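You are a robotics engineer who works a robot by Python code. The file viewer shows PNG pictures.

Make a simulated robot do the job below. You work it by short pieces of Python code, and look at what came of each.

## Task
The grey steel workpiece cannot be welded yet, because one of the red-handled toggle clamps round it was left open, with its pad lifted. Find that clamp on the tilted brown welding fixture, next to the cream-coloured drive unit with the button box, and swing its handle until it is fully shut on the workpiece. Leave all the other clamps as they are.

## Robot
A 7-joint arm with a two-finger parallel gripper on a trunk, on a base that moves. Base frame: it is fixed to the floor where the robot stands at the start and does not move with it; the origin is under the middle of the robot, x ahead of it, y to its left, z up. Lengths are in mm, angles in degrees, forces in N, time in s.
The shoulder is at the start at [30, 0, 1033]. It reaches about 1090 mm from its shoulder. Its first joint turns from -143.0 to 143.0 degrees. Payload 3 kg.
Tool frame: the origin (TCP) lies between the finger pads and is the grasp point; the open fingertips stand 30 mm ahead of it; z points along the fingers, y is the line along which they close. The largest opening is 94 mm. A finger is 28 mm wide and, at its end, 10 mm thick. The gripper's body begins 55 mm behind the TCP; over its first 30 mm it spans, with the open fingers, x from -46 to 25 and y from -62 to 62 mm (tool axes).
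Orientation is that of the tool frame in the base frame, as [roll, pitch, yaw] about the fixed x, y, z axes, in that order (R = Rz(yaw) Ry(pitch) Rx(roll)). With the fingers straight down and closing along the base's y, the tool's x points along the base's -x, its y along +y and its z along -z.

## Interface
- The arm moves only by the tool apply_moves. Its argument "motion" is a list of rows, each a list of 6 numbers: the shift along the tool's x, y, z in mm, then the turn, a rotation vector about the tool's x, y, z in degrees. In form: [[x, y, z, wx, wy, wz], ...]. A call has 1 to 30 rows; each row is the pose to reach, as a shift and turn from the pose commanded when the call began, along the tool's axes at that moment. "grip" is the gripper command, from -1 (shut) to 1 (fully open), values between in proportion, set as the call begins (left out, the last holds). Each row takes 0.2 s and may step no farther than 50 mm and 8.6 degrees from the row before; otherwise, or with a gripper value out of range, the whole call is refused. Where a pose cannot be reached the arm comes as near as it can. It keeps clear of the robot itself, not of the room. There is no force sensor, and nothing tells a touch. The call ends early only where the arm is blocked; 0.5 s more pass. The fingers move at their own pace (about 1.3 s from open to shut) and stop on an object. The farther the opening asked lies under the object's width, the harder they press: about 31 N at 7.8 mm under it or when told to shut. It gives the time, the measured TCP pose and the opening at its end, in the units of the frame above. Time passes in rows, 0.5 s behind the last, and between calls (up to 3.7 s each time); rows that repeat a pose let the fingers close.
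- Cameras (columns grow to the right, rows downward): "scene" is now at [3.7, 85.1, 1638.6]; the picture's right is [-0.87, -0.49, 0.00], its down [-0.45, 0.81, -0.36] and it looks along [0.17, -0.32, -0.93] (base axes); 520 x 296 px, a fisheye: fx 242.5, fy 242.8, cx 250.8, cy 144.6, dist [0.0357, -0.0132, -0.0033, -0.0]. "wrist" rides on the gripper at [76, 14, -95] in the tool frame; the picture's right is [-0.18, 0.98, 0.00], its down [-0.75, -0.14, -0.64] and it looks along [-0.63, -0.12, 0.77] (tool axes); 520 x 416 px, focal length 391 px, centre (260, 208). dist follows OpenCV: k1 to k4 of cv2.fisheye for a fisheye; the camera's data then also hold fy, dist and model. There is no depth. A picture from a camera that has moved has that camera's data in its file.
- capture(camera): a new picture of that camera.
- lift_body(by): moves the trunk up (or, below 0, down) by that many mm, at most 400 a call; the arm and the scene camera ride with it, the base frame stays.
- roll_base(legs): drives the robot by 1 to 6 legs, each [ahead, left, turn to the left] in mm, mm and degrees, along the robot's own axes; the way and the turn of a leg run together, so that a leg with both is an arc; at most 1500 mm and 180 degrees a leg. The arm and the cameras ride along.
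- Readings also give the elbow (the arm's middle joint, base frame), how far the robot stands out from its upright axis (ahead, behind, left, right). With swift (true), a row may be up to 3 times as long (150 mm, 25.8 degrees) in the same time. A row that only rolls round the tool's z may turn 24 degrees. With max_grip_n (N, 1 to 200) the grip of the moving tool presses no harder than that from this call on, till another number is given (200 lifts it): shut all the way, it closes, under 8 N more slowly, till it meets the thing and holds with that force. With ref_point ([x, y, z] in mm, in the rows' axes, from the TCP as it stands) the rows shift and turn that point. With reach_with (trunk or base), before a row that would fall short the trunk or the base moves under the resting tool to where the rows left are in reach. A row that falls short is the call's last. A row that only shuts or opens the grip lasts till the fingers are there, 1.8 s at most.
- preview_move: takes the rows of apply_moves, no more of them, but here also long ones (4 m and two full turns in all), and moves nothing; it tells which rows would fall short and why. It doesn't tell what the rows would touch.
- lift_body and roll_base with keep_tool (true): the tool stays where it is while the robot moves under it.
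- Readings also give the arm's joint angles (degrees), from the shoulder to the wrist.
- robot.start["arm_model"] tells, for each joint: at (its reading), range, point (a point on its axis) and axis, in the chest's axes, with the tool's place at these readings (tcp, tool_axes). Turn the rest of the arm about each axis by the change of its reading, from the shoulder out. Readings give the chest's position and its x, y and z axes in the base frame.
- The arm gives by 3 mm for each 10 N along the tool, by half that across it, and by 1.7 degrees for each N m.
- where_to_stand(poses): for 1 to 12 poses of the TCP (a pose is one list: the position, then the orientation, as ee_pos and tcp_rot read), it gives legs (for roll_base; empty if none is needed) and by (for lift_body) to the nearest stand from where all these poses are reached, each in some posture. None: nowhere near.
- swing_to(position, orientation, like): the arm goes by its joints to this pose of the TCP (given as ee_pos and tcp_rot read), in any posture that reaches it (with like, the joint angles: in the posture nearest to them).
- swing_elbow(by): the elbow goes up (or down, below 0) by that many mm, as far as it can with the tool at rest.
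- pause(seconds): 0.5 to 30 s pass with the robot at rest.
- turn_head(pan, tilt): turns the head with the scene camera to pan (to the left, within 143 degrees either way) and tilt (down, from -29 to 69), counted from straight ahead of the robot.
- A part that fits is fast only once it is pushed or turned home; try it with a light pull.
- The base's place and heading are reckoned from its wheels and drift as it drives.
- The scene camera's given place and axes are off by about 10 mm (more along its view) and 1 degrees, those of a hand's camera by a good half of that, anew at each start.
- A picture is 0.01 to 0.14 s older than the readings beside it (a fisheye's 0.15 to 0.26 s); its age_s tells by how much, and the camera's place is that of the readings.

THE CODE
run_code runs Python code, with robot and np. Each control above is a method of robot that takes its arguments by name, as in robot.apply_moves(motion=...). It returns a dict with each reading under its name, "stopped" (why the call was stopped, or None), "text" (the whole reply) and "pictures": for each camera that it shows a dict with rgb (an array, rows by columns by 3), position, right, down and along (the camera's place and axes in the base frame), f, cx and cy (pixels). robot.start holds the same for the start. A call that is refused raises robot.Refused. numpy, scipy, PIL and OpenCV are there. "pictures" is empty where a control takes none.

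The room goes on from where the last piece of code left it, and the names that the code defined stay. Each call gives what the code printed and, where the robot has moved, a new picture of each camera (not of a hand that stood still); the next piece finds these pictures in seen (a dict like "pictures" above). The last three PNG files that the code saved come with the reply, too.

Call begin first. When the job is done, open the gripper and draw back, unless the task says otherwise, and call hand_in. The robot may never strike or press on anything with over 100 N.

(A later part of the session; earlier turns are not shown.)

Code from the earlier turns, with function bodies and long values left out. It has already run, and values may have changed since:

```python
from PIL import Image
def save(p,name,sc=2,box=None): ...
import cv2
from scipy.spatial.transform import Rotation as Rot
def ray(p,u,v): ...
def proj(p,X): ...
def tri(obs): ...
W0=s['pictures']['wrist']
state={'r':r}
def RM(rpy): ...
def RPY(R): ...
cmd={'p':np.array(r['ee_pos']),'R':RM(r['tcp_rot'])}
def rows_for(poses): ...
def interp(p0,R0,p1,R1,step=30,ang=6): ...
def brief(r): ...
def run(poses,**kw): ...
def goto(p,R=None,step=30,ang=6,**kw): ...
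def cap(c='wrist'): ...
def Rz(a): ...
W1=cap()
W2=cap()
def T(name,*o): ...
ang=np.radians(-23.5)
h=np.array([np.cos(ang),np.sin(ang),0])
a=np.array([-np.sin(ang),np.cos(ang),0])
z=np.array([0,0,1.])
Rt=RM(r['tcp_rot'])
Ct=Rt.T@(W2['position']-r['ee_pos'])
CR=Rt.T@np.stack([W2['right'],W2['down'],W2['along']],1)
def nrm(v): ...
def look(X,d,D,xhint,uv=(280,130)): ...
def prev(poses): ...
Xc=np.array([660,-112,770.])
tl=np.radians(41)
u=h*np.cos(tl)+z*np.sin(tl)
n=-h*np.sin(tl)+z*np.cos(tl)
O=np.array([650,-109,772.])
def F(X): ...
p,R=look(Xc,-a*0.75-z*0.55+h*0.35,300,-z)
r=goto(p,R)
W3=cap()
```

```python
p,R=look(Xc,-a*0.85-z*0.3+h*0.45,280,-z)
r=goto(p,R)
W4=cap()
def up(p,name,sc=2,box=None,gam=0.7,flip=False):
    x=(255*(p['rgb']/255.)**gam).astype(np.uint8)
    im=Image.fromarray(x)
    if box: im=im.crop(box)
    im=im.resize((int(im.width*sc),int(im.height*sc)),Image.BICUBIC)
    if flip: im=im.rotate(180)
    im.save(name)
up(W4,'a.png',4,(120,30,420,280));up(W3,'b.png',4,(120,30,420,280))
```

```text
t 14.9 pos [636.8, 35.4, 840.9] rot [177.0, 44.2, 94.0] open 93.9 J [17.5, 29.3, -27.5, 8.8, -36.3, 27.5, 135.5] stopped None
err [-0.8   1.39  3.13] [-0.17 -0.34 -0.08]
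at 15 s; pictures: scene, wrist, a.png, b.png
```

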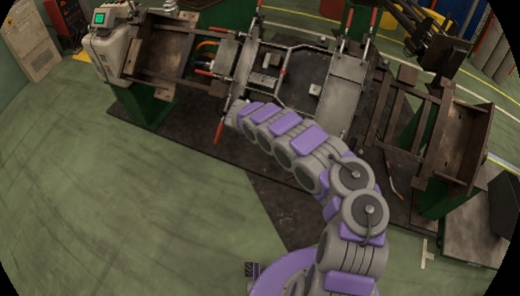

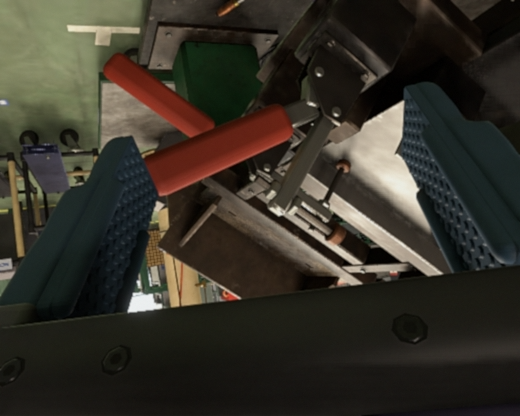

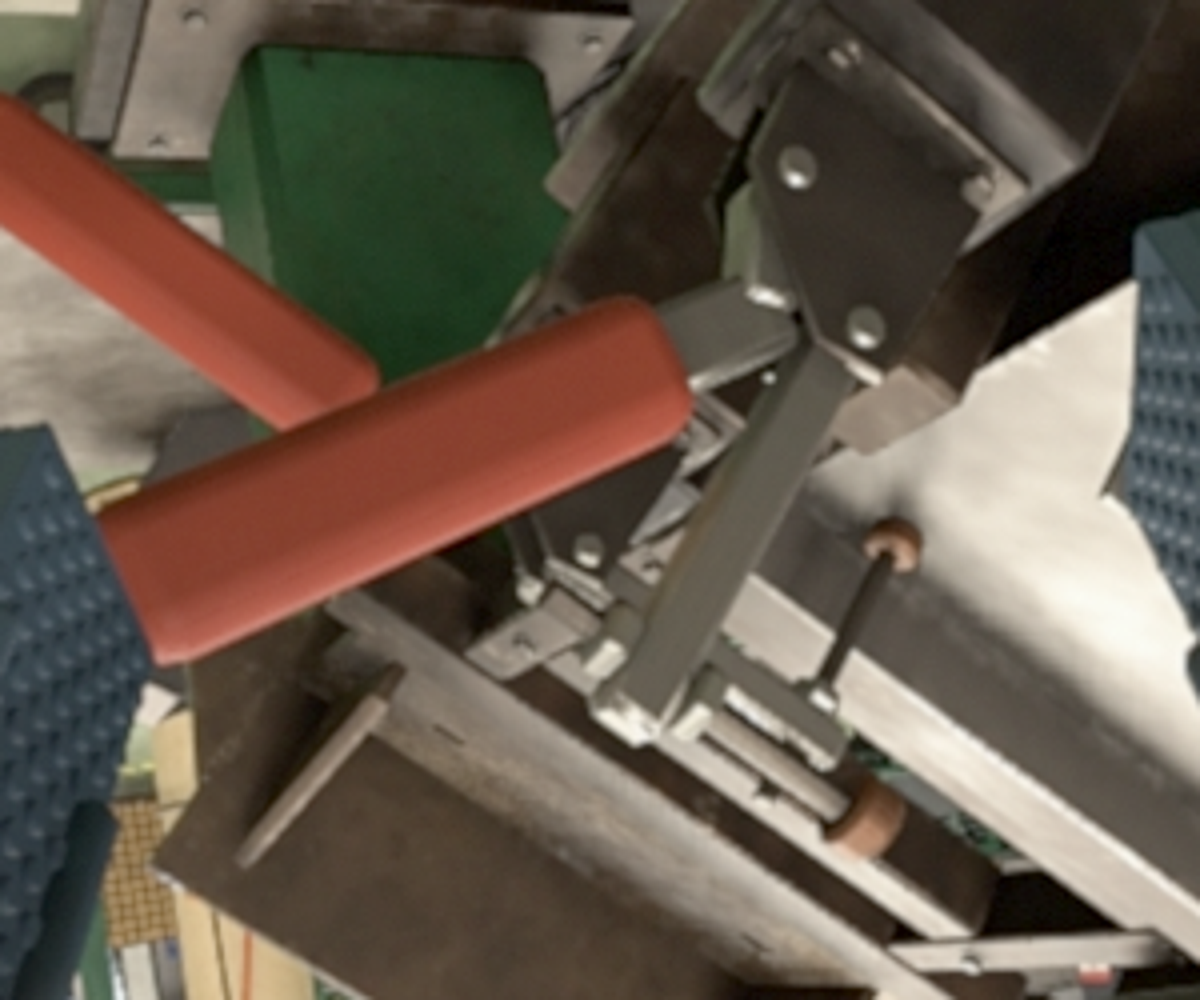

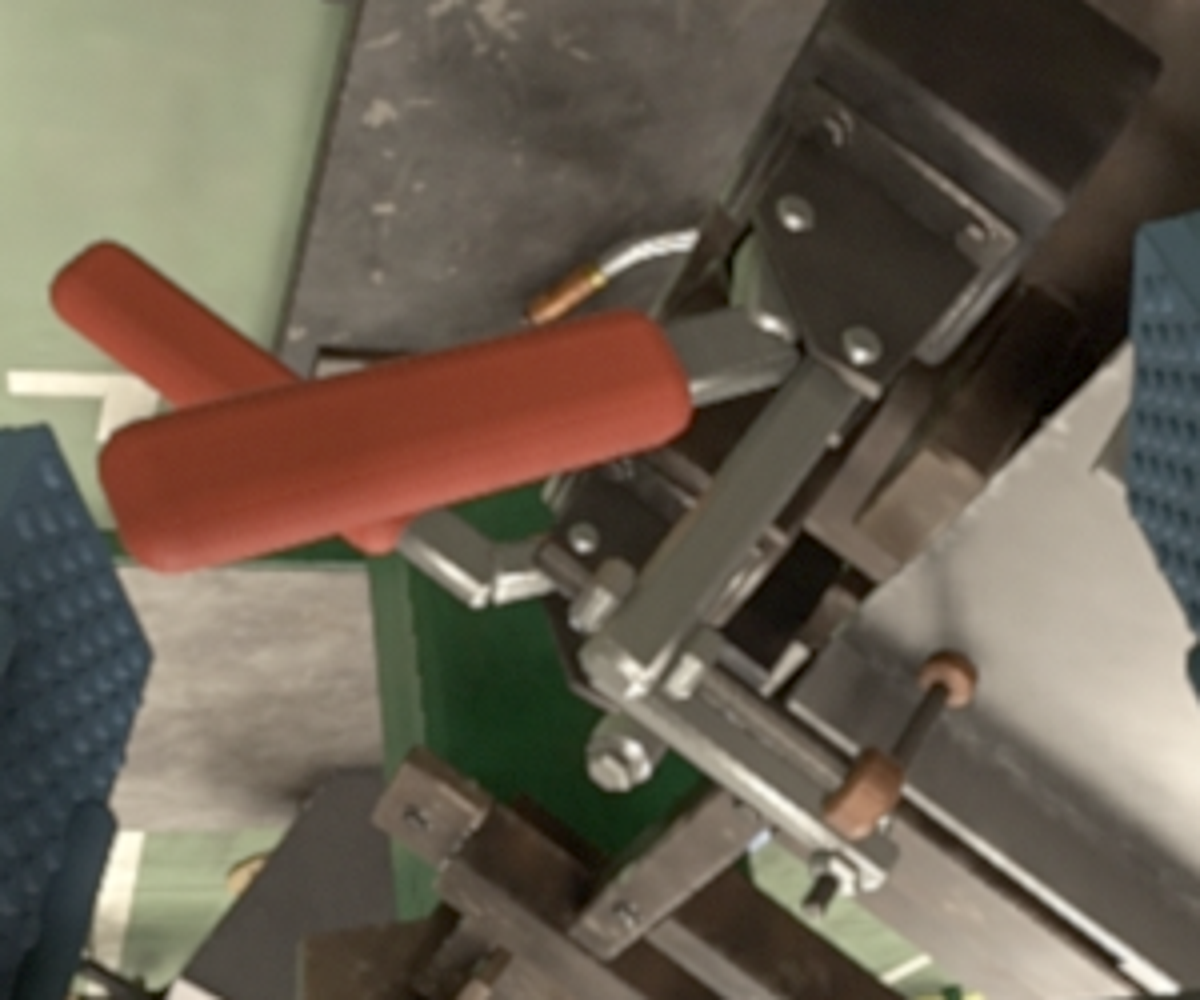

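```python
def c4(p,x,y): return (p,2*(120+x/4),2*(30+y/4))
P={}
P['rear']=T('rear pin',c4(W3,795,213),c4(W4,797,167))
P['front']=T('front pin',c4(W3,861,346),c4(W4,866,327))
P['b1']=T('bolt1',c4(W3,836,127),c4(W4,845,53))
P['b2']=T('bolt2',c4(W3,975,238),c4(W4,979,184))
P['pad']=T('open pad',(W0,755,374),(W1,526,464),(W2,556,530),c4(W3,865,793),c4(W4,868,820))
P['spad']=T('shut pad',(W0,466,398),(W1,314,467),(W2,405,558),c4(W3,948,680),c4(W4,893,546))
P['tip']=T('open tip',(W0,850,45),(W1,587,185),(W2,533,277),c4(W3,150,502))
P['rb']=T('open redbase',(W0,742,228),(W1,538,322),(W2,547,395),c4(W3,660,378),c4(W4,655,365))
P['stip']=T('shut tip',(W1,376,33),(W2,349,184),c4(W3,92,282),(W4,228,132))
P['srb']=T('shut redbase',(W0,530,103),(W1,346,213),(W2,364,342),c4(W3,378,520),c4(W4,345,390))
P['snut']=T('shut nut',(W0,482,396),(W2,380,580),c4(W3,828,880),c4(W4,770,790))
P['spin']=T('shut pin',c4(W3,583,538),c4(W4,590,550))
for k,v in P.items(): print(k,F(v),'h,a,z',np.array([(v-O)@h,(v-O)@a,v[2]]))
```

```text
rear pin [ 693.95 -114.29  734.48] [0.21 0.21]
front pin [ 701.27 -118.08  764.88] [0.45 0.45]
bolt1 [ 706.51 -115.96  713.85] [0.58 0.58]
bolt2 [ 730.18 -128.23  737.59] [0.09 0.09]
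open pad [ 682.19 -120.8   849.97] [2.3  2.73 2.43 3.   4.54]
shut pad [ 728.63 -263.69  776.24] [2.44 2.05 2.11 2.76 3.52]
open tip [569.94 -73.37 795.76] [2.62 2.31 2.34 6.75]
open redbase [ 658.02 -110.09  766.17] [4.1  4.07 2.25 4.76 4.46]
shut tip [ 522.76 -176.    665.25] [4.56 2.93 3.65 4.12]
shut redbase [ 590.33 -203.17  730.34] [3.26 1.69 1.66 3.4  6.6 ]
shut nut [ 683.35 -241.81  835.27] [2.49 2.35 2.79 4.11]
shut pin [ 644.24 -113.08  798.18] [1.24 1.24]
rear [  7.4   12.68 -56.14] h,a,z [ 42.42  12.68 734.48]
front [ 33.54  12.12 -38.6 ] h,a,z [ 50.64  12.12 764.88]
b1 [  3.05  16.15 -79.71] h,a,z [ 54.59  16.15 713.85]
b2 [ 38.71  14.34 -79.24] h,a,z [ 81.2   14.34 737.59]
pad [76.98  2.02 36.4 ] h,a,z [ 34.22   2.02 849.97]
spad [ 103.75 -110.51  -84.57] h,a,z [ 133.79 -110.51  776.24]
tip [-50.55   0.75  75.42] h,a,z [-87.63   0.75 795.76]
rb [ 2.06  2.2  -9.51] h,a,z [  7.79   2.2  766.17]
stip [-137.93 -112.18  -21.54] h,a,z [ -89.97 -112.18  665.25]
srb [ -40.29 -110.15  -20.18] h,a,z [ -17.17 -110.15  730.34]
snut [ 104.56 -108.49   -7.06] h,a,z [  83.54 -108.49  835.27]
spin [14.42 -6.04 22.15] h,a,z [ -3.65  -6.04 798.18]
at 15 s; pictures: none, as the robot has not moved
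```

```python
def B(uu,aa,nn): return O+uu*u+aa*a+nn*n
def dirv(deg): t=np.radians(deg);return u*np.cos(t)+n*np.sin(t)
def toolR(deg):
    zt=dirv(deg);xt=dirv(deg-90);return np.stack([xt,np.cross(zt,xt),zt],1)
print(toolR(235),RPY(toolR(235)))
piv=B(7.4,1,-56)
G=B(-38,1,55)
def arc(G,R,deg,piv):
    Q=Rot.from_rotvec(np.cross(u,n)*np.radians(deg)).as_matrix()
    return piv+Q@(G-piv),Q@R
R0=toolR(235)
# leave the side view
r=goto(cmd['p']+np.array([-60,0,110]))
r=goto(G-R0[:,2]*130,R0)
W5=cap();up(W5,'a.png',2)
prev([(G,R0)]+[arc(G,R0,d,piv) for d in range(10,71,10)])
print([arc(G,R0,d,piv)[0] for d in range(10,71,10)])
```

```text
[[-0.91  0.4   0.1 ]
 [ 0.4   0.92 -0.04]
 [-0.1   0.   -0.99]] [180.    6.  156.5]
t 16.3 pos [576.1, 34.1, 948.1] rot [177.0, 44.0, 94.2] open 93.9 J [9.6, 18.8, -29.7, 16.9, -9.3, 22.0, 128.8] stopped None
err [-1.5   0.09  0.33] [ 0.03 -0.33  0.12]
t 19.4 pos [578.1, -76.9, 920.3] rot [-179.9, 6.3, 156.5] open 93.9 J [-2.7, 16.7, 11.5, 23.2, -29.9, 10.7, 32.5] stopped None
err [-0.45 -0.06  2.43] [-0.21 -0.24 -0.01]
every row is in reach
[array([583.9 , -79.17, 769.16]), array([580.  , -77.47, 748.7 ]), array([579.41, -77.22, 727.8 ]), array([582.16, -78.41, 707.11]), array([588.16, -81.02, 687.26]), array([597.23, -84.97, 668.85]), array([609.1 , -90.13, 652.43])]
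at 19 s; pictures: scene, wrist, a.png
```

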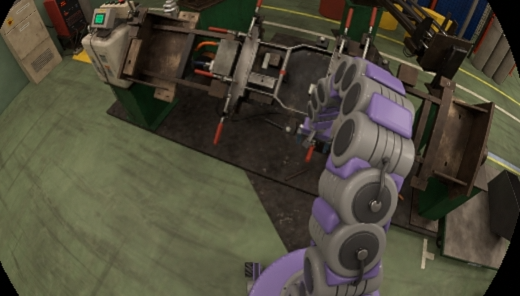

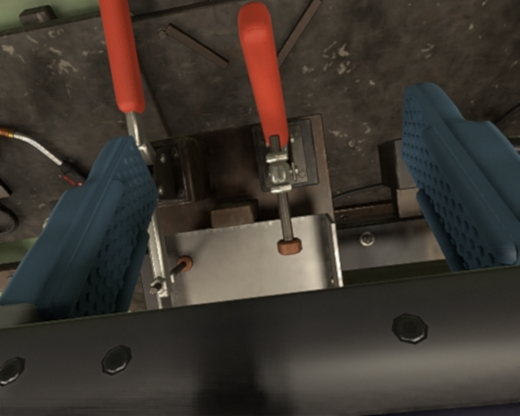

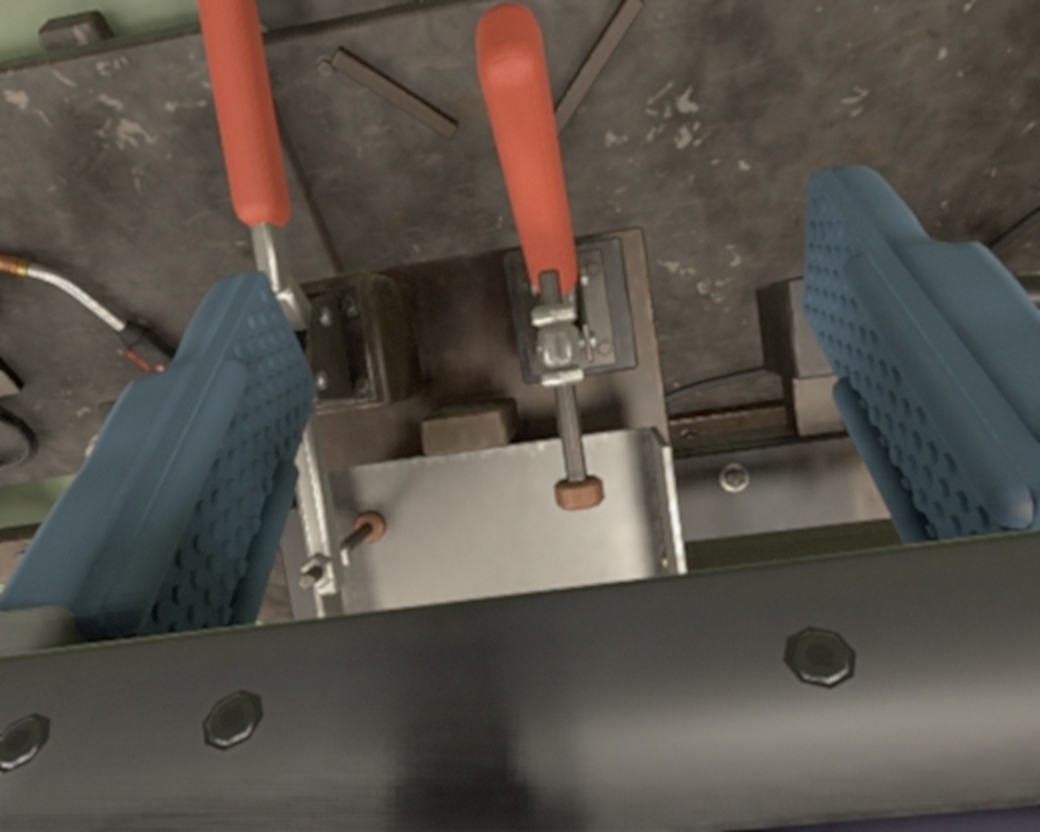

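```python
from scipy.optimize import least_squares
obs={
'rear':[c4(W3,795,213),c4(W4,797,167)],
'front':[c4(W3,861,346),c4(W4,866,327)],
'b1':[c4(W3,836,127),c4(W4,845,53),(W5,590,270)],
'b2':[c4(W3,975,238),c4(W4,979,184),(W5,605,348)],
'pad':[(W0,755,374),(W1,526,464),(W2,556,530),c4(W3,865,793),c4(W4,868,820),(W5,579,493)],
'spad':[(W0,468,398),(W1,312,467),(W2,405,558),c4(W3,948,680),c4(W4,893,546),(W5,369,527)],
'sspin':[(W0,482,396),c4(W3,815,905),(W5,309,578)],
'bolt':[(W1,713,433),(W2,765,436)],
'rod1':[(W0,644,110),(W1,572,152),(W2,622,160)],
'rod2':[(W0,453,152),(W1,391,188),(W2,467,248),(W5,453,131)],
'nut0':[(W0,366,51),(W1,301,95),(W5,325,68)],
'hole':[(W0,839,483),(W1,577,518),(W2,668,540),(W5,734,477)],
}
del obs['hole'][0]
def corr(p,x):
    Rc=np.stack([p['right'],p['down'],p['along']],1)
    Rn=Rc@Rot.from_rotvec(np.radians(x[3:6])).as_matrix()
    q=dict(p);q['position']=p['position']+Rc@x[:3];q['right'],q['down'],q['along']=Rn.T
    return q
keys=list(obs)
X0=np.concatenate([tri([(p,uu/2,v/2) for p,uu,v in obs[k]])[0] for k in keys])
def res(x):
    out=[x[:3]/4,x[3:6]/0.5]
    for i,k in enumerate(keys):
        for p,uu,v in obs[k]:
            out.append((proj(corr(p,x),x[6+3*i:9+3*i])[0]-[uu/2,v/2])/0.8)
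    return np.concatenate(out)
sol=least_squares(res,np.r_[np.zeros(6),X0],loss='soft_l1')
dx=sol.x[:6];print(dx,np.sqrt(np.mean(sol.fun[6:]**2))*0.8)
print(np.sqrt(np.diag(np.linalg.inv(sol.jac.T@sol.jac)))[:6])
Q={k:sol.x[6+3*i:9+3*i] for i,k in enumerate(keys)}
for k in keys: print(k,Q[k],F(Q[k]))
r=state['r'];Rt=RM(r['tcp_rot']);pt=np.array(r['ee_pos'])
im=cv2.resize(W5['rgb'],None,fx=2,fy=2,interpolation=cv2.INTER_CUBIC)
for W,col in((W5,(255,255,0)),(corr(W5,dx),(0,255,255))):
    for sy in(-47,47):
        for xx in(-7,0,7):
            q=proj(W,pt+Rt@np.array([xx,sy,30]))[0]*2;cv2.circle(im,tuple(map(int,q)),2,col,-1)
    for hh in np.arange(-100,60,10):
        q=proj(W,B(-38,1,55)+dirv(121)*(hh/2))[0]*2;cv2.circle(im,tuple(map(int,q)),2,col,-1)
Image.fromarray(im).save('a.png')
```

```text
[-6.48  2.65 -3.04 -0.36  0.37 -0.12] 0.5373437827374525
[1.73 2.39 2.15 0.2  0.18 0.19]
rear [ 689.44 -116.6   736.15] [  6.06   8.76 -52.77]
front [ 696.93 -120.19  767.04] [ 32.6    8.45 -34.91]
b1 [ 702.29 -120.45  713.64] [  1.35  10.35 -78.5 ]
b2 [ 725.72 -128.78  740.22] [ 37.51  12.06 -74.72]
pad [ 679.88 -125.03  855.17] [80.07 -2.79 40.6 ]
spad [ 727.56 -267.09  782.09] [ 107.87 -114.05  -80.41]
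sspin [ 678.21 -246.18  843.92] [ 107.99 -114.56    1.42]
bolt [775.89 -17.09 747.49] [ 43.4  134.48 -70.2 ]
rod1 [857.3  -84.32  39.69] [-344.39  105.3  -670.94]
rod2 [ 865.9  -354.46   40.07] [-256.89 -139.01 -746.5 ]
nut0 [ 711.48 -430.99   55.01] [-330.93 -270.77 -662.34]
hole [ 848.43 -115.88  740.91] [ 119.01   72.81 -144.64]
at 19 s; pictures: a.png
```

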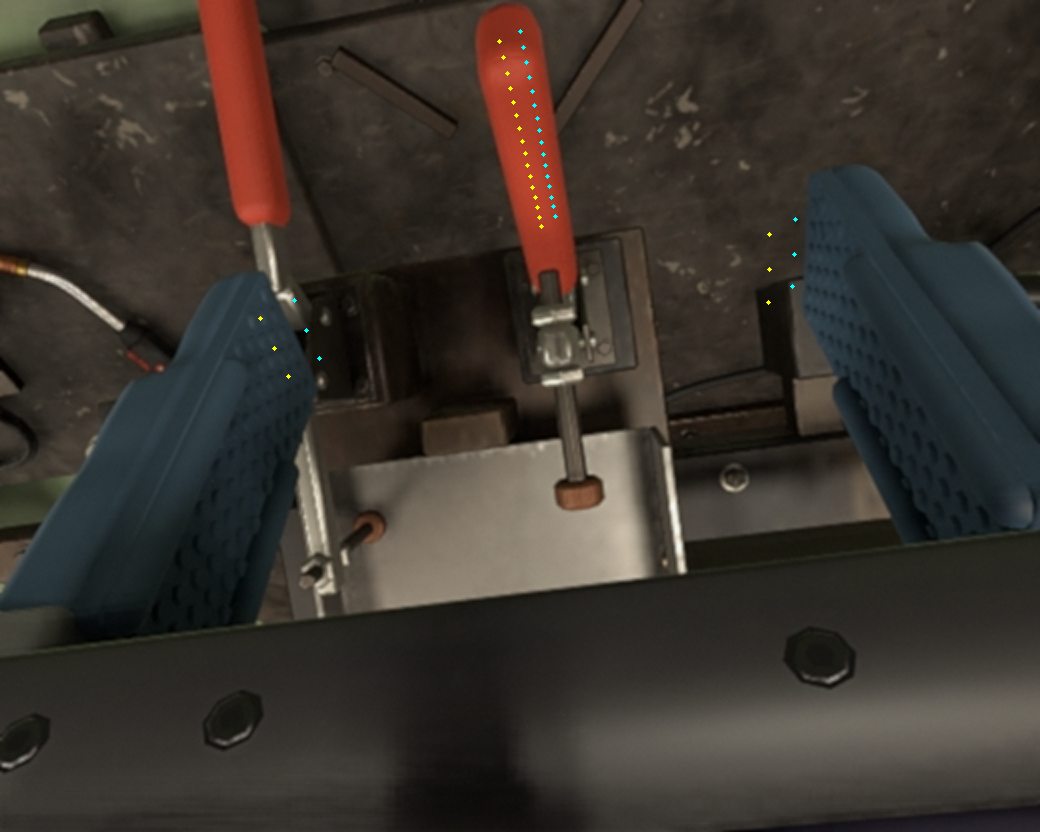

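```python
def redmask(p):
    x=p['rgb'].astype(float);return ((x[...,0]>1.9*x[...,1])&(x[...,0]>2.1*x[...,2])&(x[...,0]>50)&(x[...,1]<1.45*x[...,2]+5))
Ws=[corr(W,dx) for W in (W0,W1,W2,W3,W4,W5)]
# rounded box model -> convex outline
sph=np.array([[np.cos(t)*np.cos(f),np.sin(t)*np.cos(f),np.sin(f)] for t in np.linspace(0,2*np.pi,16,endpoint=False) for f in np.linspace(-1.4,1.4,9)])
def hpts(c,el,yaw,L,Wd,H,rr):
    d=dirv(el);e=dirv(el-90);Y=Rz(yaw)
    cs=np.array([[i*(L/2-rr),j*(Wd/2-rr),k*(H/2-rr)] for i in(-1,1) for j in(-1,1) for k in(-1,1)])
    pts=(cs[:,None]+rr*sph[None]).reshape(-1,3)
    return B(*c)+pts@np.stack([Y@d,Y@a,Y@e])
def sd(poly,pts):
    return np.array([cv2.pointPolygonTest(poly,(float(x),float(y)),True) for x,y in pts])
def hull(W,pts): return cv2.convexHull(proj(W,pts).astype(np.float32))
cont=[]
for W in Ws:
    m=cv2.morphologyEx(redmask(W).astype(np.uint8),cv2.MORPH_OPEN,np.ones((3,3)))
    cs,_=cv2.findContours(m,cv2.RETR_EXTERNAL,cv2.CHAIN_APPROX_NONE)
    c=np.concatenate([c[:,0] for c in cs if len(c)>60]).astype(float)+0.5
    cont.append(c[c[:,1]>2][::2])
def res2(x):
    A=hpts(x[0:3],x[3],x[8],*x[9:13]);S=hpts(x[4:7],x[7],x[8],*x[9:13]);out=[]
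    for W,c in zip(Ws,cont):
        out.append(np.maximum(sd(hull(W,A),c),sd(hull(W,S),c))-0.5)
    return np.concatenate(out)
x0=np.array([-25,-3,35,121,-90,-114,-18,180,0,112,18,25,6.])
so=least_squares(res2,x0,loss='cauchy',f_scale=1.0,diff_step=None,x_scale=1,jac=lambda x:np.stack([(res2(x+0.05*e)-res2(x-0.05*e))/0.1 for e in np.eye(13)],1),max_nfev=40)
print(so.x,np.median(abs(so.fun)));HX=so.x
ims=[]
for W in Ws:
    im=W['rgb'].copy()
    for pts in(hpts(HX[0:3],HX[3],HX[8],*HX[9:13]),hpts(HX[4:7],HX[7],HX[8],*HX[9:13])):
        cv2.polylines(im,[np.round(hull(W,pts)-0.5).astype(np.int32)],True,(0,255,0),1)
    ims.append(im)
Image.fromarray(np.vstack([np.hstack(ims[:3]),np.hstack(ims[3:])])).save('a.png')
```

```text
[ -19.74   -2.73   38.86  120.65  -85.51 -113.92  -14.93  180.06   -0.29
  107.02   17.89   20.55    5.75] 0.7379443004487248
at 19 s; pictures: a.png
```

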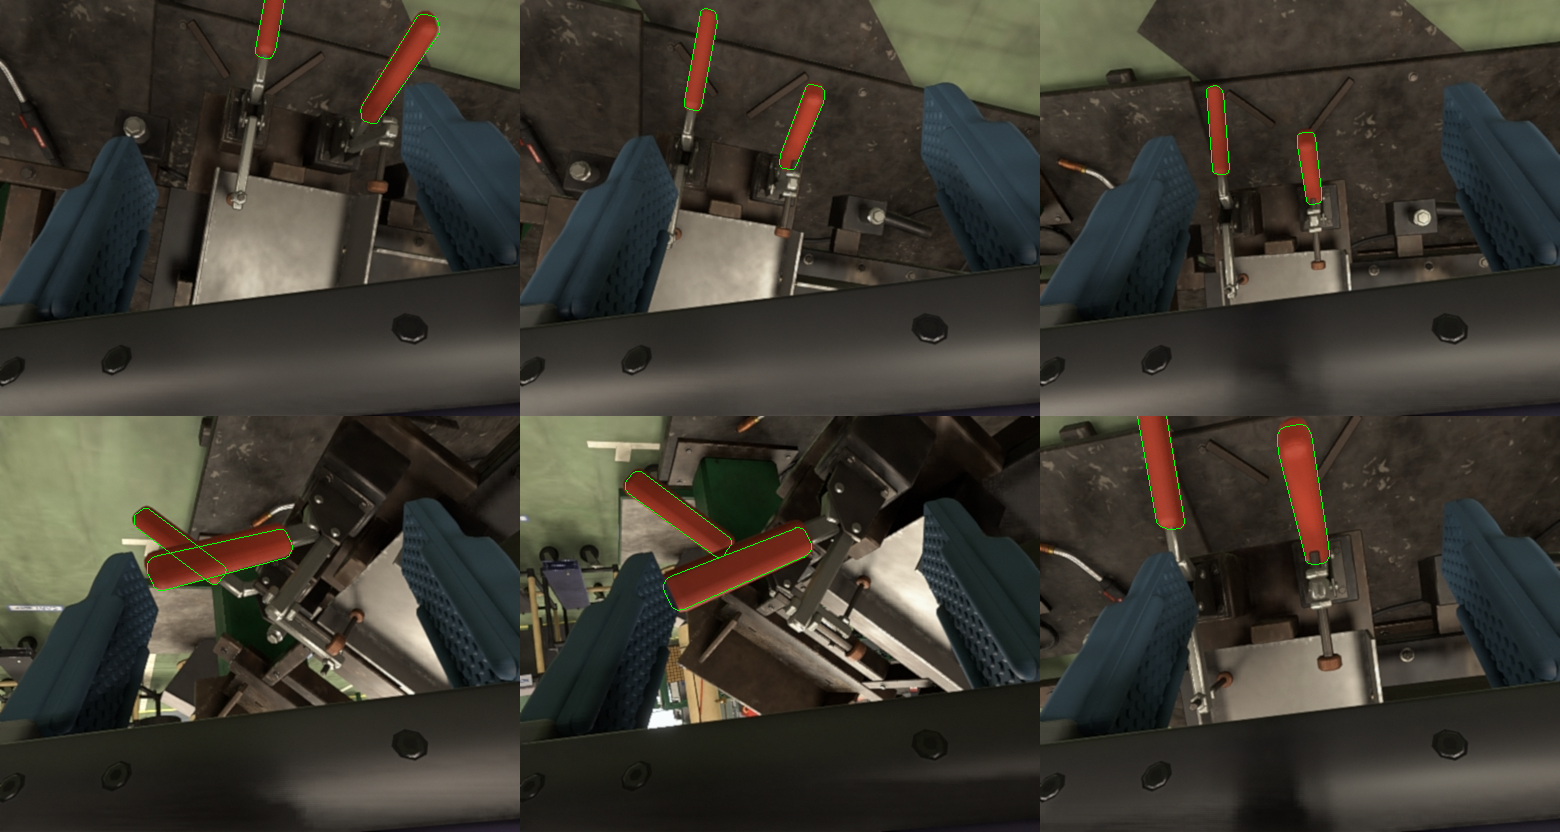

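```python
def TC(name,*o):
    X,e=tri([(corr(p,dx),uu/2,v/2) for p,uu,v in o]);print(name,X,F(X),e);return X
TC('s rear',c4(W3,583,538),(W5,324,317))
TC('s front',c4(W4,590,550),(W5,321,381))
up(W5,'a.png',6,(110,90,340,260))
up(W0,'b.png',6,(200,50,420,220))
```

```text
s rear [ 635.28 -216.95  746.53] [   5.59 -104.87  -38.6 ] [0.34 0.34]
s front [ 643.36 -219.39  778.84] [  33.12 -103.88  -19.72] [0.49 0.49]
at 19 s; pictures: a.png, b.png
```

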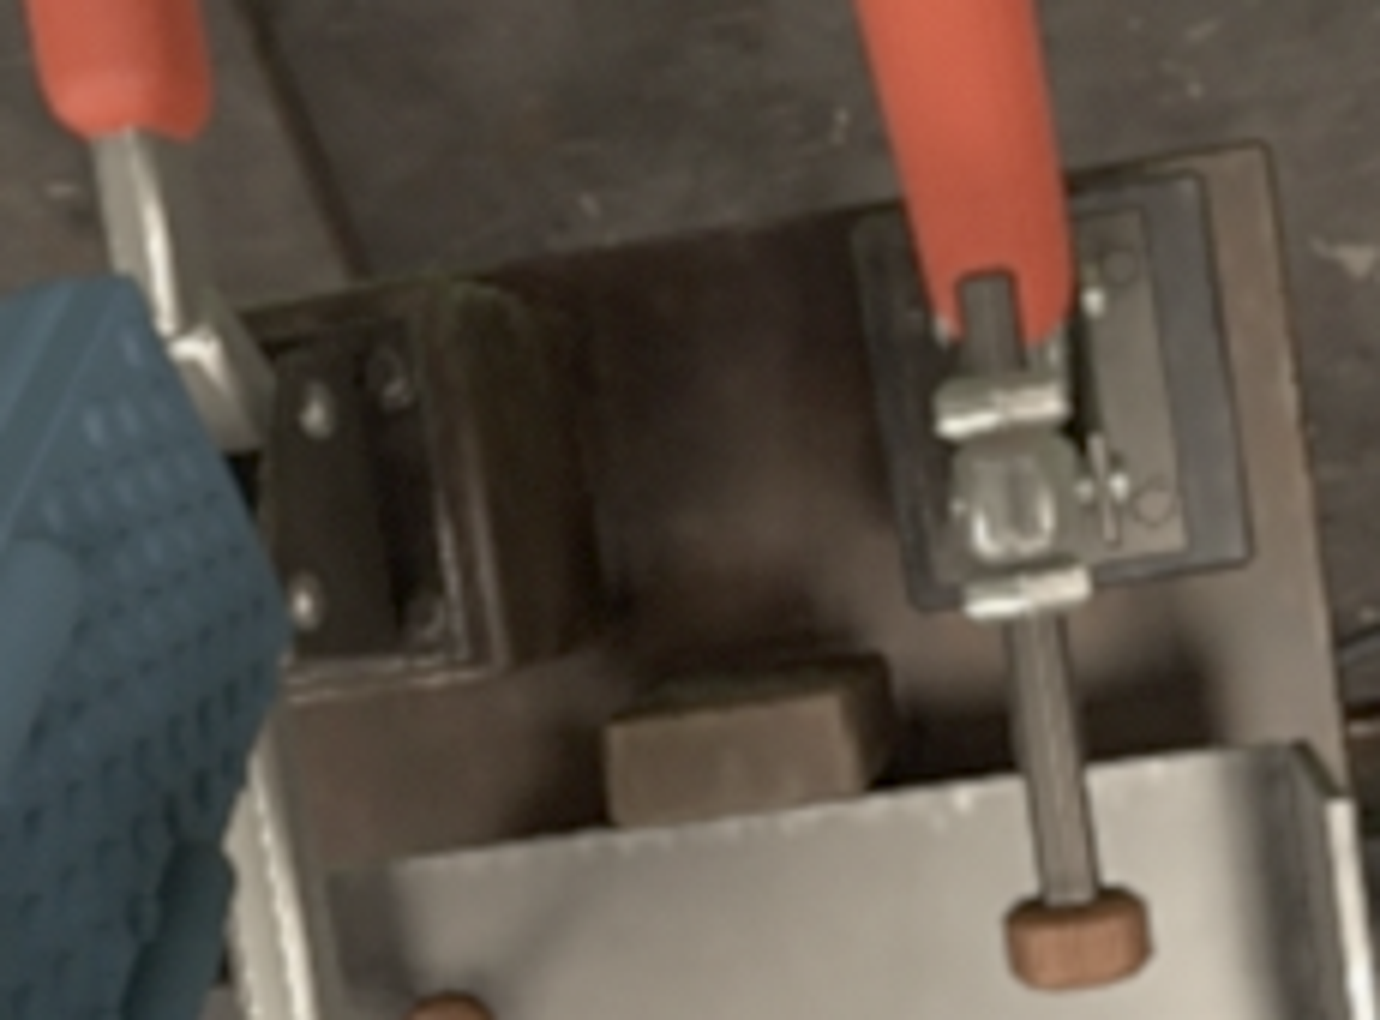

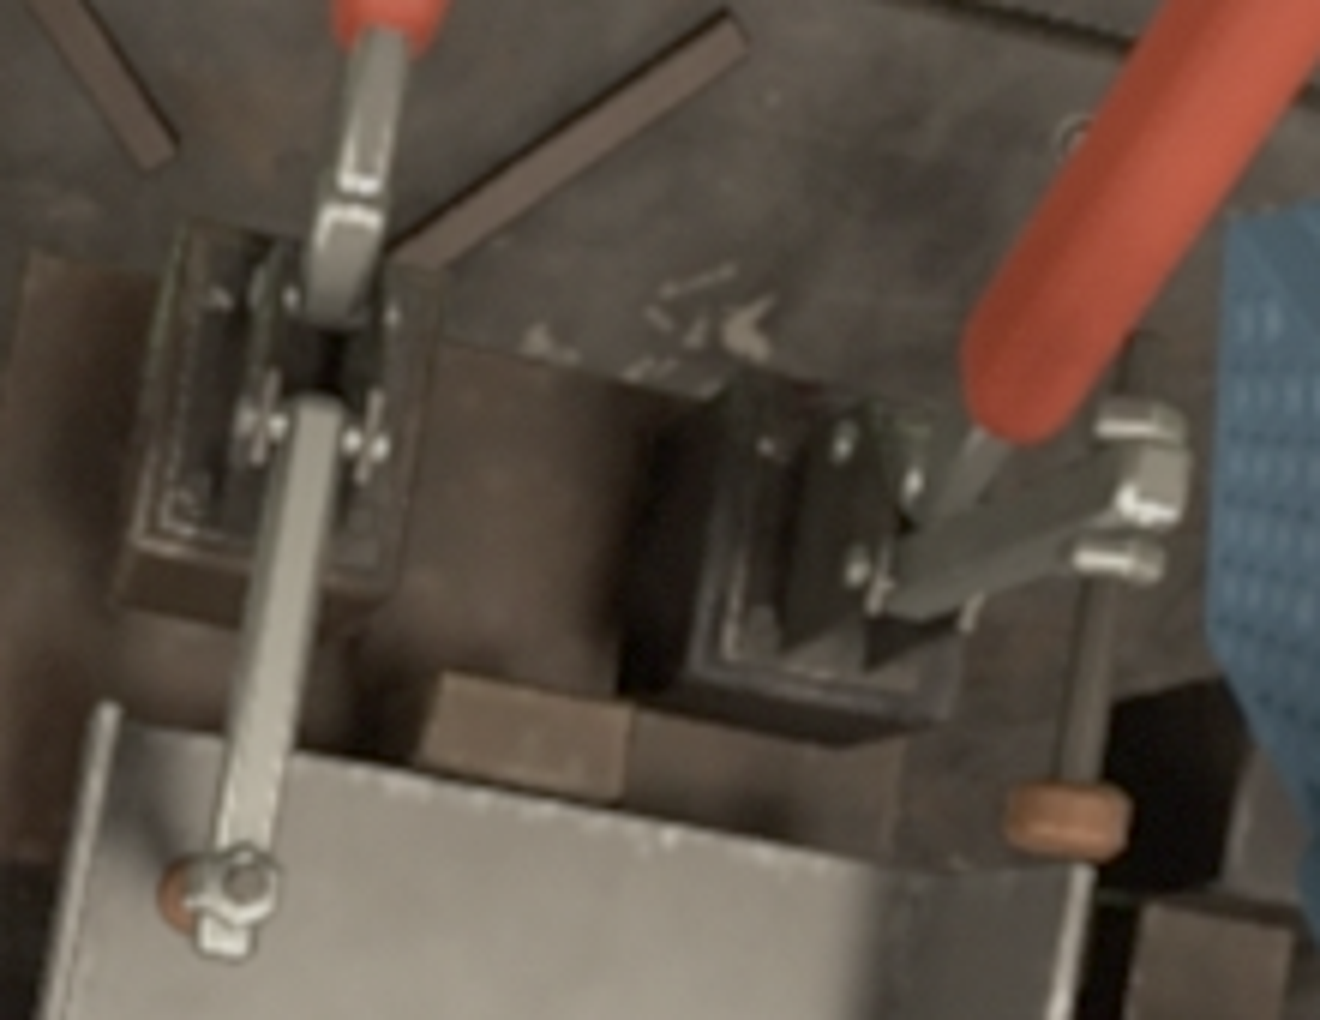

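```python
piv=B(6.0,-2.7,-52.8)
G=B(HX[0],HX[1],HX[2])+28*dirv(HX[3])
R0=toolR(235)
print(G,F(G))
r=goto(G-R0[:,2]*70,R0,grip=0.2,step=15)
W6=cap();up(W6,'a.png',2)
r=goto(G,R0,step=10)
W7=cap();up(W7,'b.png',2)
```

```text
[587.49 -84.8  797.2 ] [-34.01  -2.73  62.95]
t 20.6 pos [581.6, -81.1, 869.0] rot [-179.9, 6.1, 156.5] open 56.2 J [-2.7, 19.0, 11.7, 22.6, -29.6, 9.1, 31.6] stopped None
err [0.82 0.78 2.19] [-0.13 -0.05 -0.01]
t 22.4 pos [586.5, -84.2, 799.9] rot [-179.9, 6.1, 156.5] open 56.2 J [-5.0, 22.4, 13.1, 21.0, -27.4, 7.6, 28.6] stopped None
err [-0.99  0.6   2.7 ] [-0.13 -0.05 -0.01]
at 22 s; pictures: scene, wrist, a.png, b.png
```

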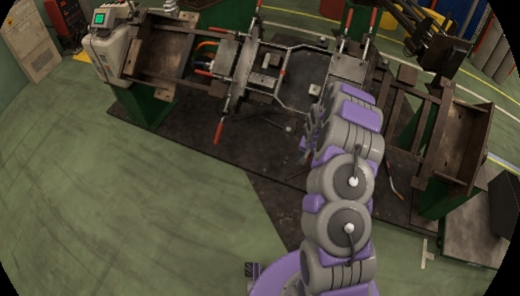

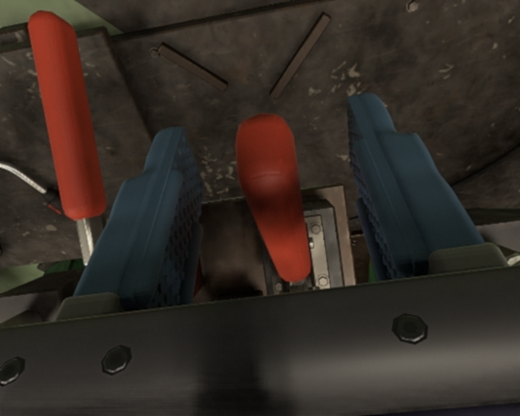

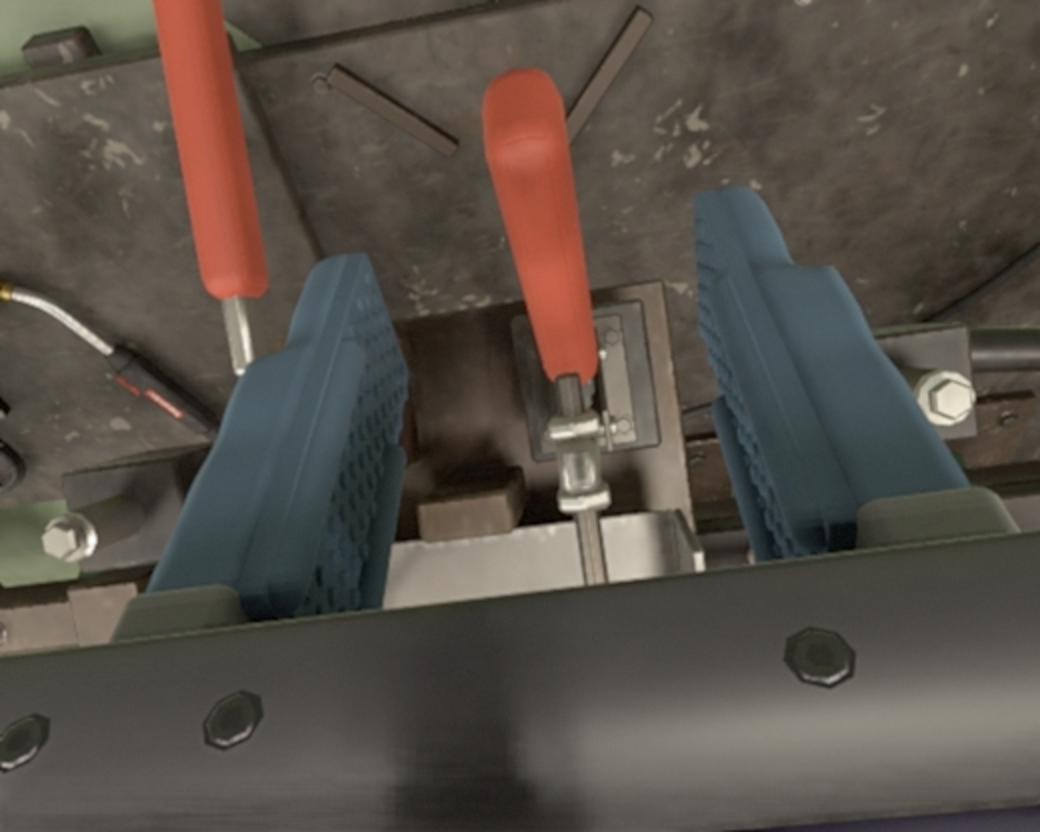

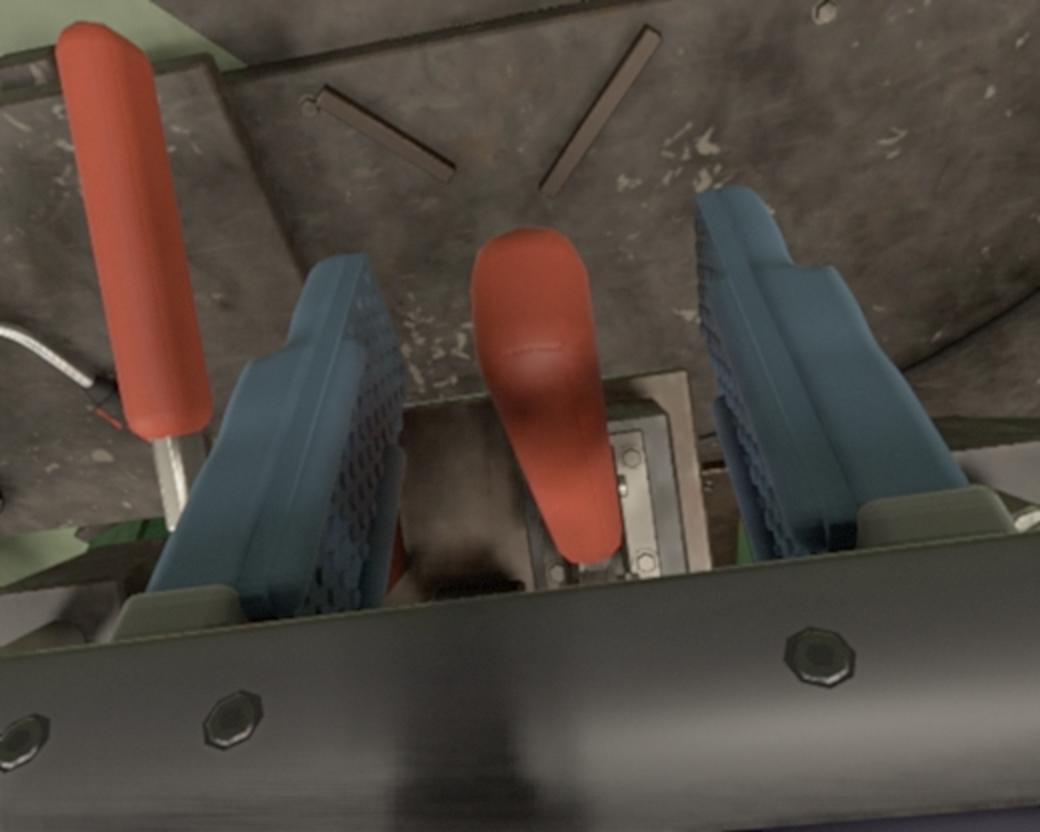

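```python
r=run([(G,R0)]*2,grip=-1)
r=robot.pause(seconds=0.8);brief(r)
W8=cap();up(W8,'a.png',2)
def report(r):
    f=F(r['ee_pos'])-F(piv);g=F(G)-F(piv)
    zt=RM(r['tcp_rot'])[:,2]
    print('swing',np.degrees(np.arctan2(f[2],f[0])-np.arctan2(g[2],g[0])).round(1),'rad',np.hypot(f[0],f[2]).round(1),'(',np.hypot(g[0],g[2]).round(1),') lat',f[1].round(1),'toolang',(np.degrees(np.arctan2(zt@n,zt@u))%360-235).round(1))
report(r)
if 12<r['opening']<22:
    r=run([arc(G,R0,d,piv) for d in np.arange(2,20.1,2)]);report(r)
    W9=cap();up(W9,'b.png',2)
```

```text
t 23.6 pos [586.8, -83.7, 799.9] rot [-179.8, 6.0, 156.2] open 21.3 J [-5.1, 22.5, 13.1, 20.9, -27.2, 7.7, 28.9] stopped None
err [-0.69  1.1   2.7 ] [-0.18  0.08 -0.32]
t 24.4 pos [586.8, -83.7, 799.9] rot [-179.8, 6.0, 156.2] open 21.3 J [-5.2, 22.5, 13.1, 20.9, -27.2, 7.7, 28.8] stopped None
swing -0.8 rad 124.8 ( 122.5 ) lat 0.7 toolang -0.0
t 27.0 pos [573.1, -78.1, 760.4] rot [-180.0, 26.4, 156.0] open 21.3 J [34.6, 22.2, -36.0, 23.3, 7.3, -2.8, 55.1] stopped None
err [-1.1   0.92  3.19] [-0.16 -0.37 -0.5 ]
swing 18.7 rad 124.4 ( 122.5 ) lat 0.4 toolang 20.4
at 27 s; pictures: scene, wrist, a.png, b.png
```

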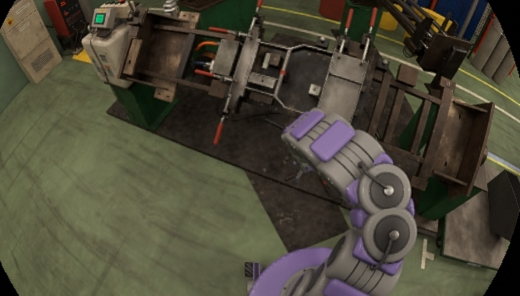

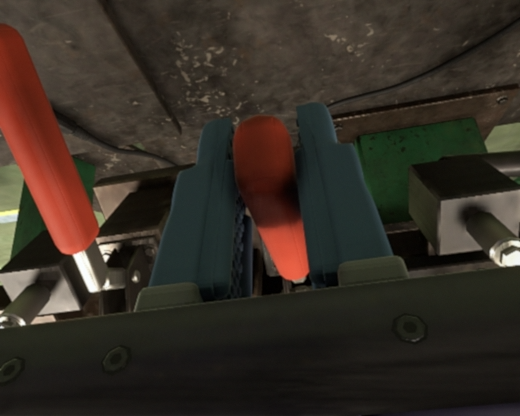

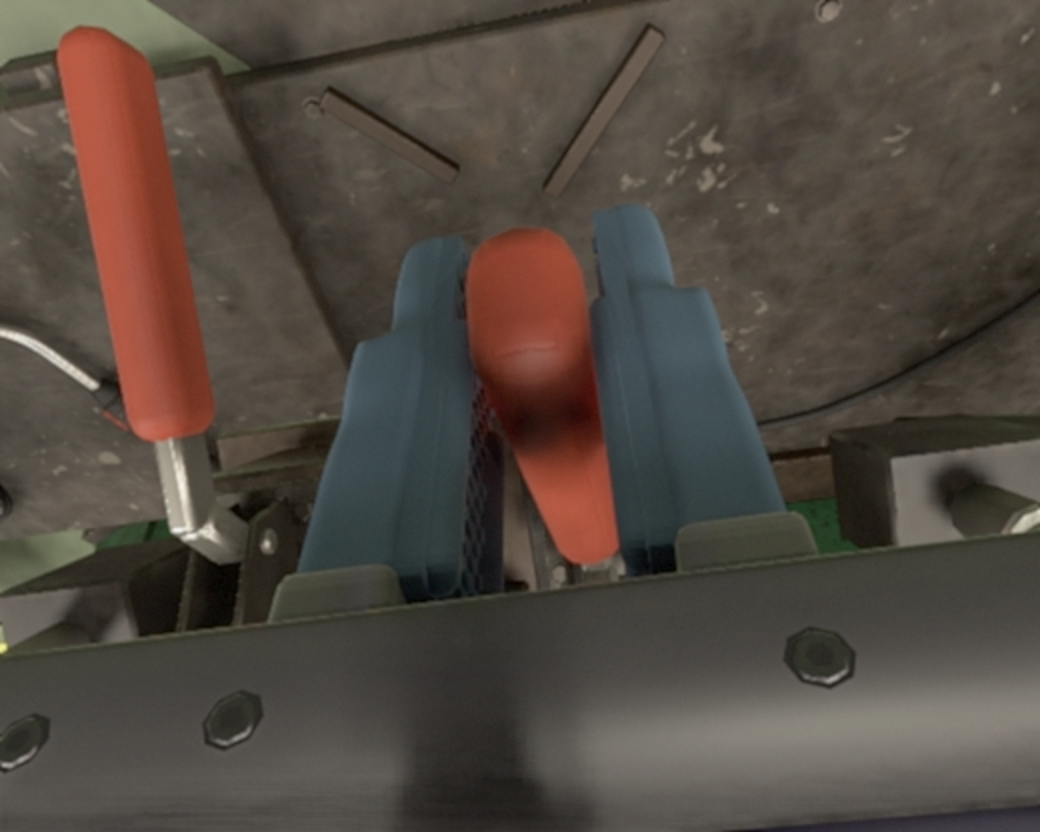

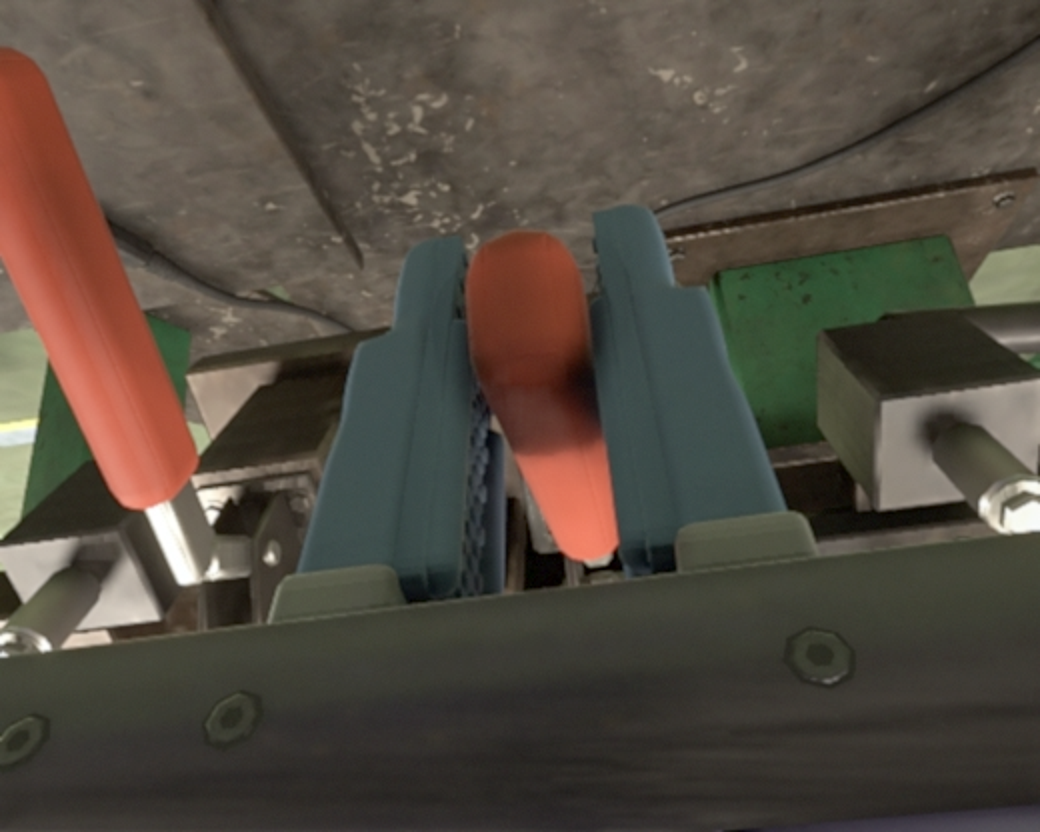

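```python
prev([arc(G,R0,d,piv) for d in np.arange(22,68.1,2)])
r=run([arc(G,R0,d,piv) for d in np.arange(22,44.1,2)]);report(r)
print(r['text'])
W10=cap();up(W10,'a.png',2)
```

```text
every row is in reach
t 29.7 pos [574.2, -78.3, 707.6] rot [-179.9, 50.6, 156.2] open 21.3 J [21.3, 28.9, -25.6, 26.2, 45.3, -19.0, 14.0] stopped None
err [-1.68  1.45  1.29] [-0.3  -0.52 -0.38]
swing 43.2 rad 124.2 ( 122.5 ) lat 0.6 toolang 44.6
time_s: 29.7
ee_pos: [574.2, -78.3, 707.6]
tcp_rot: [-179.9, 50.6, 156.2]
opening: 21.3
joint angles: [21.3, 28.9, -25.6, 26.2, 45.3, -19.0, 14.0]
elbow: [414.1, 38.4, 1081.1]
joints allow a turn about the tool's z of: [160.0, -180.0]
trunk travel left (down, up): [-130.0, 260.0]
robot x, y, heading: [-1.8, -0.6, 0.0]
stands out: [611.0, 296.0, 271.0, 266.0]
chest position: [3.2, 2.2, 1120.0]
chest axes: [[1.0, 0.0, -0.0026], [0.0, 1.0, -0.0019], [0.0026, 0.0019, 1.0]]
head pan, tilt: [-0.1, 55.0]
at 30 s; pictures: scene, wrist, a.png
```

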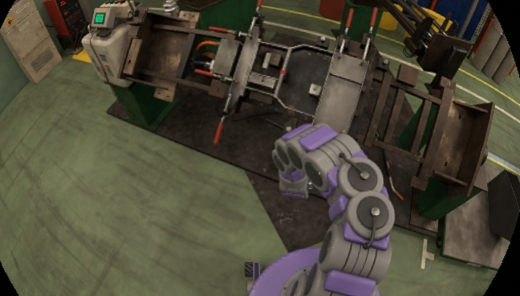

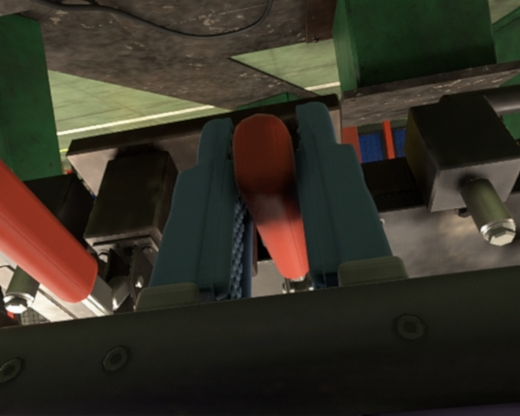

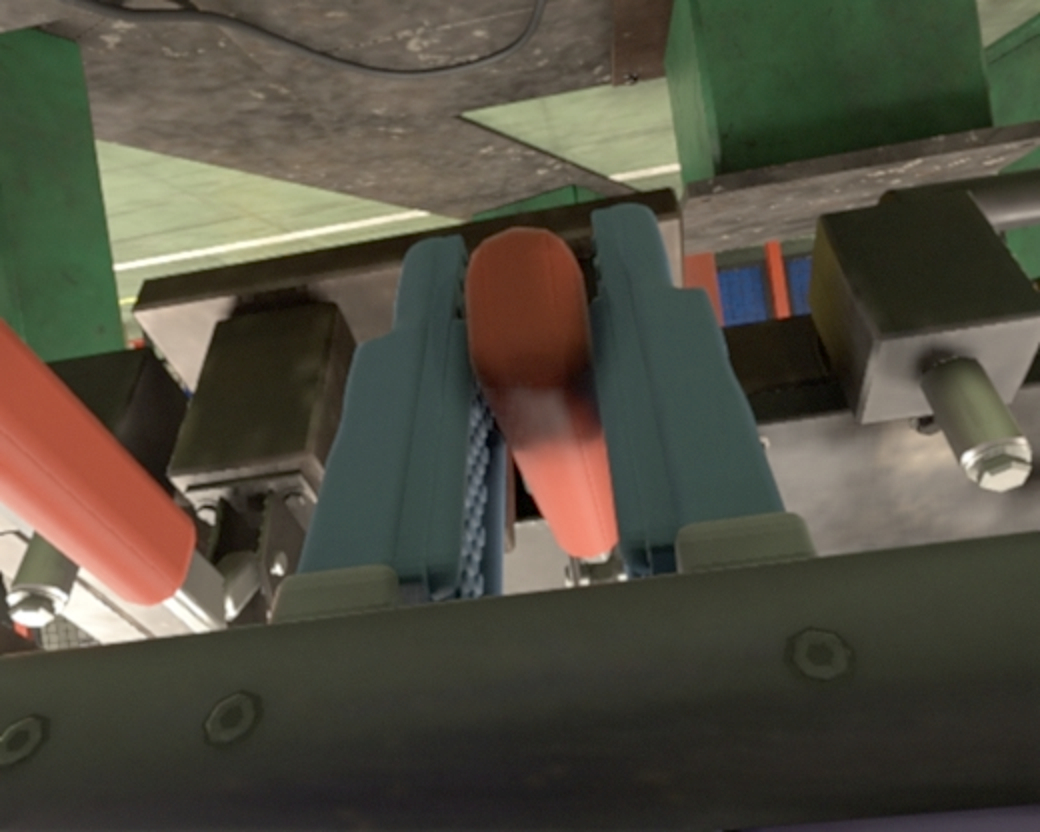

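```python
cur=44
def swing(to,st=1.0):
    global cur
    k=int(np.ceil(abs(to-cur)/st))
    r=run([arc(G,R0,d,piv) for d in np.linspace(cur,to,k+1)[1:]]);cur=to;report(r)
    e=cmd['R'].T@(np.array(r['ee_pos'])-cmd['p']);print('cmd',to,'tool err',e);return r,e
ims=[]
for to in(50,54,57,60):
    r,e=swing(to)
    ims.append(cap()['rgb'][80:320,160:380])
    if r['stopped'] or np.linalg.norm(e)>10: break
Image.fromarray(np.hstack(ims)).resize((440*len(ims),480),Image.BICUBIC).save('a.png')
```

```text
t 31.3 pos [576.7, -78.8, 695.9] rot [-179.7, 56.4, 156.2] open 21.3 J [21.6, 30.9, -24.0, 25.5, 45.7, -22.4, 10.1] stopped None
err [-2.64  2.45  1.84] [-0.31 -0.3  -0.55]
swing 48.7 rad 125.1 ( 122.5 ) lat 1.2 toolang 50.4
cmd 50 tool err [ 0.37  1.2  -3.84]
t 32.5 pos [579.7, -81.0, 685.9] rot [-179.6, 60.5, 156.3] open 21.3 J [22.2, 32.4, -22.7, 24.8, 44.8, -24.6, 7.1] stopped None
err [-2.58  1.53 -0.24] [-0.38 -0.38 -0.55]
swing 53.5 rad 125.3 ( 122.5 ) lat 0.3 toolang 54.5
cmd 54 tool err [ 1.69  0.37 -2.46]
t 33.5 pos [583.4, -83.1, 679.4] rot [-179.6, 63.5, 156.2] open 21.3 J [23.0, 33.5, -21.6, 24.1, 43.1, -26.3, 4.8] stopped None
err [-1.42  0.53 -0.95] [-0.37 -0.39 -0.66]
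swing 57.1 rad 124.3 ( 122.5 ) lat -0.1 toolang 57.5
cmd 57 tool err [ 1.54 -0.08 -0.92]
t 34.4 pos [585.2, -82.1, 672.7] rot [-179.7, 66.3, 156.2] open 21.3 J [23.5, 34.6, -20.6, 23.5, 41.2, -27.7, 2.8] stopped None
err [-2.43  2.76 -2.02] [-0.23 -0.23 -0.57]
swing 60.0 rad 126.4 ( 122.5 ) lat 1.5 toolang 60.3
cmd 60 tool err [ 3.2   1.56 -2.22]
at 34 s; pictures: scene, wrist, a.png
```

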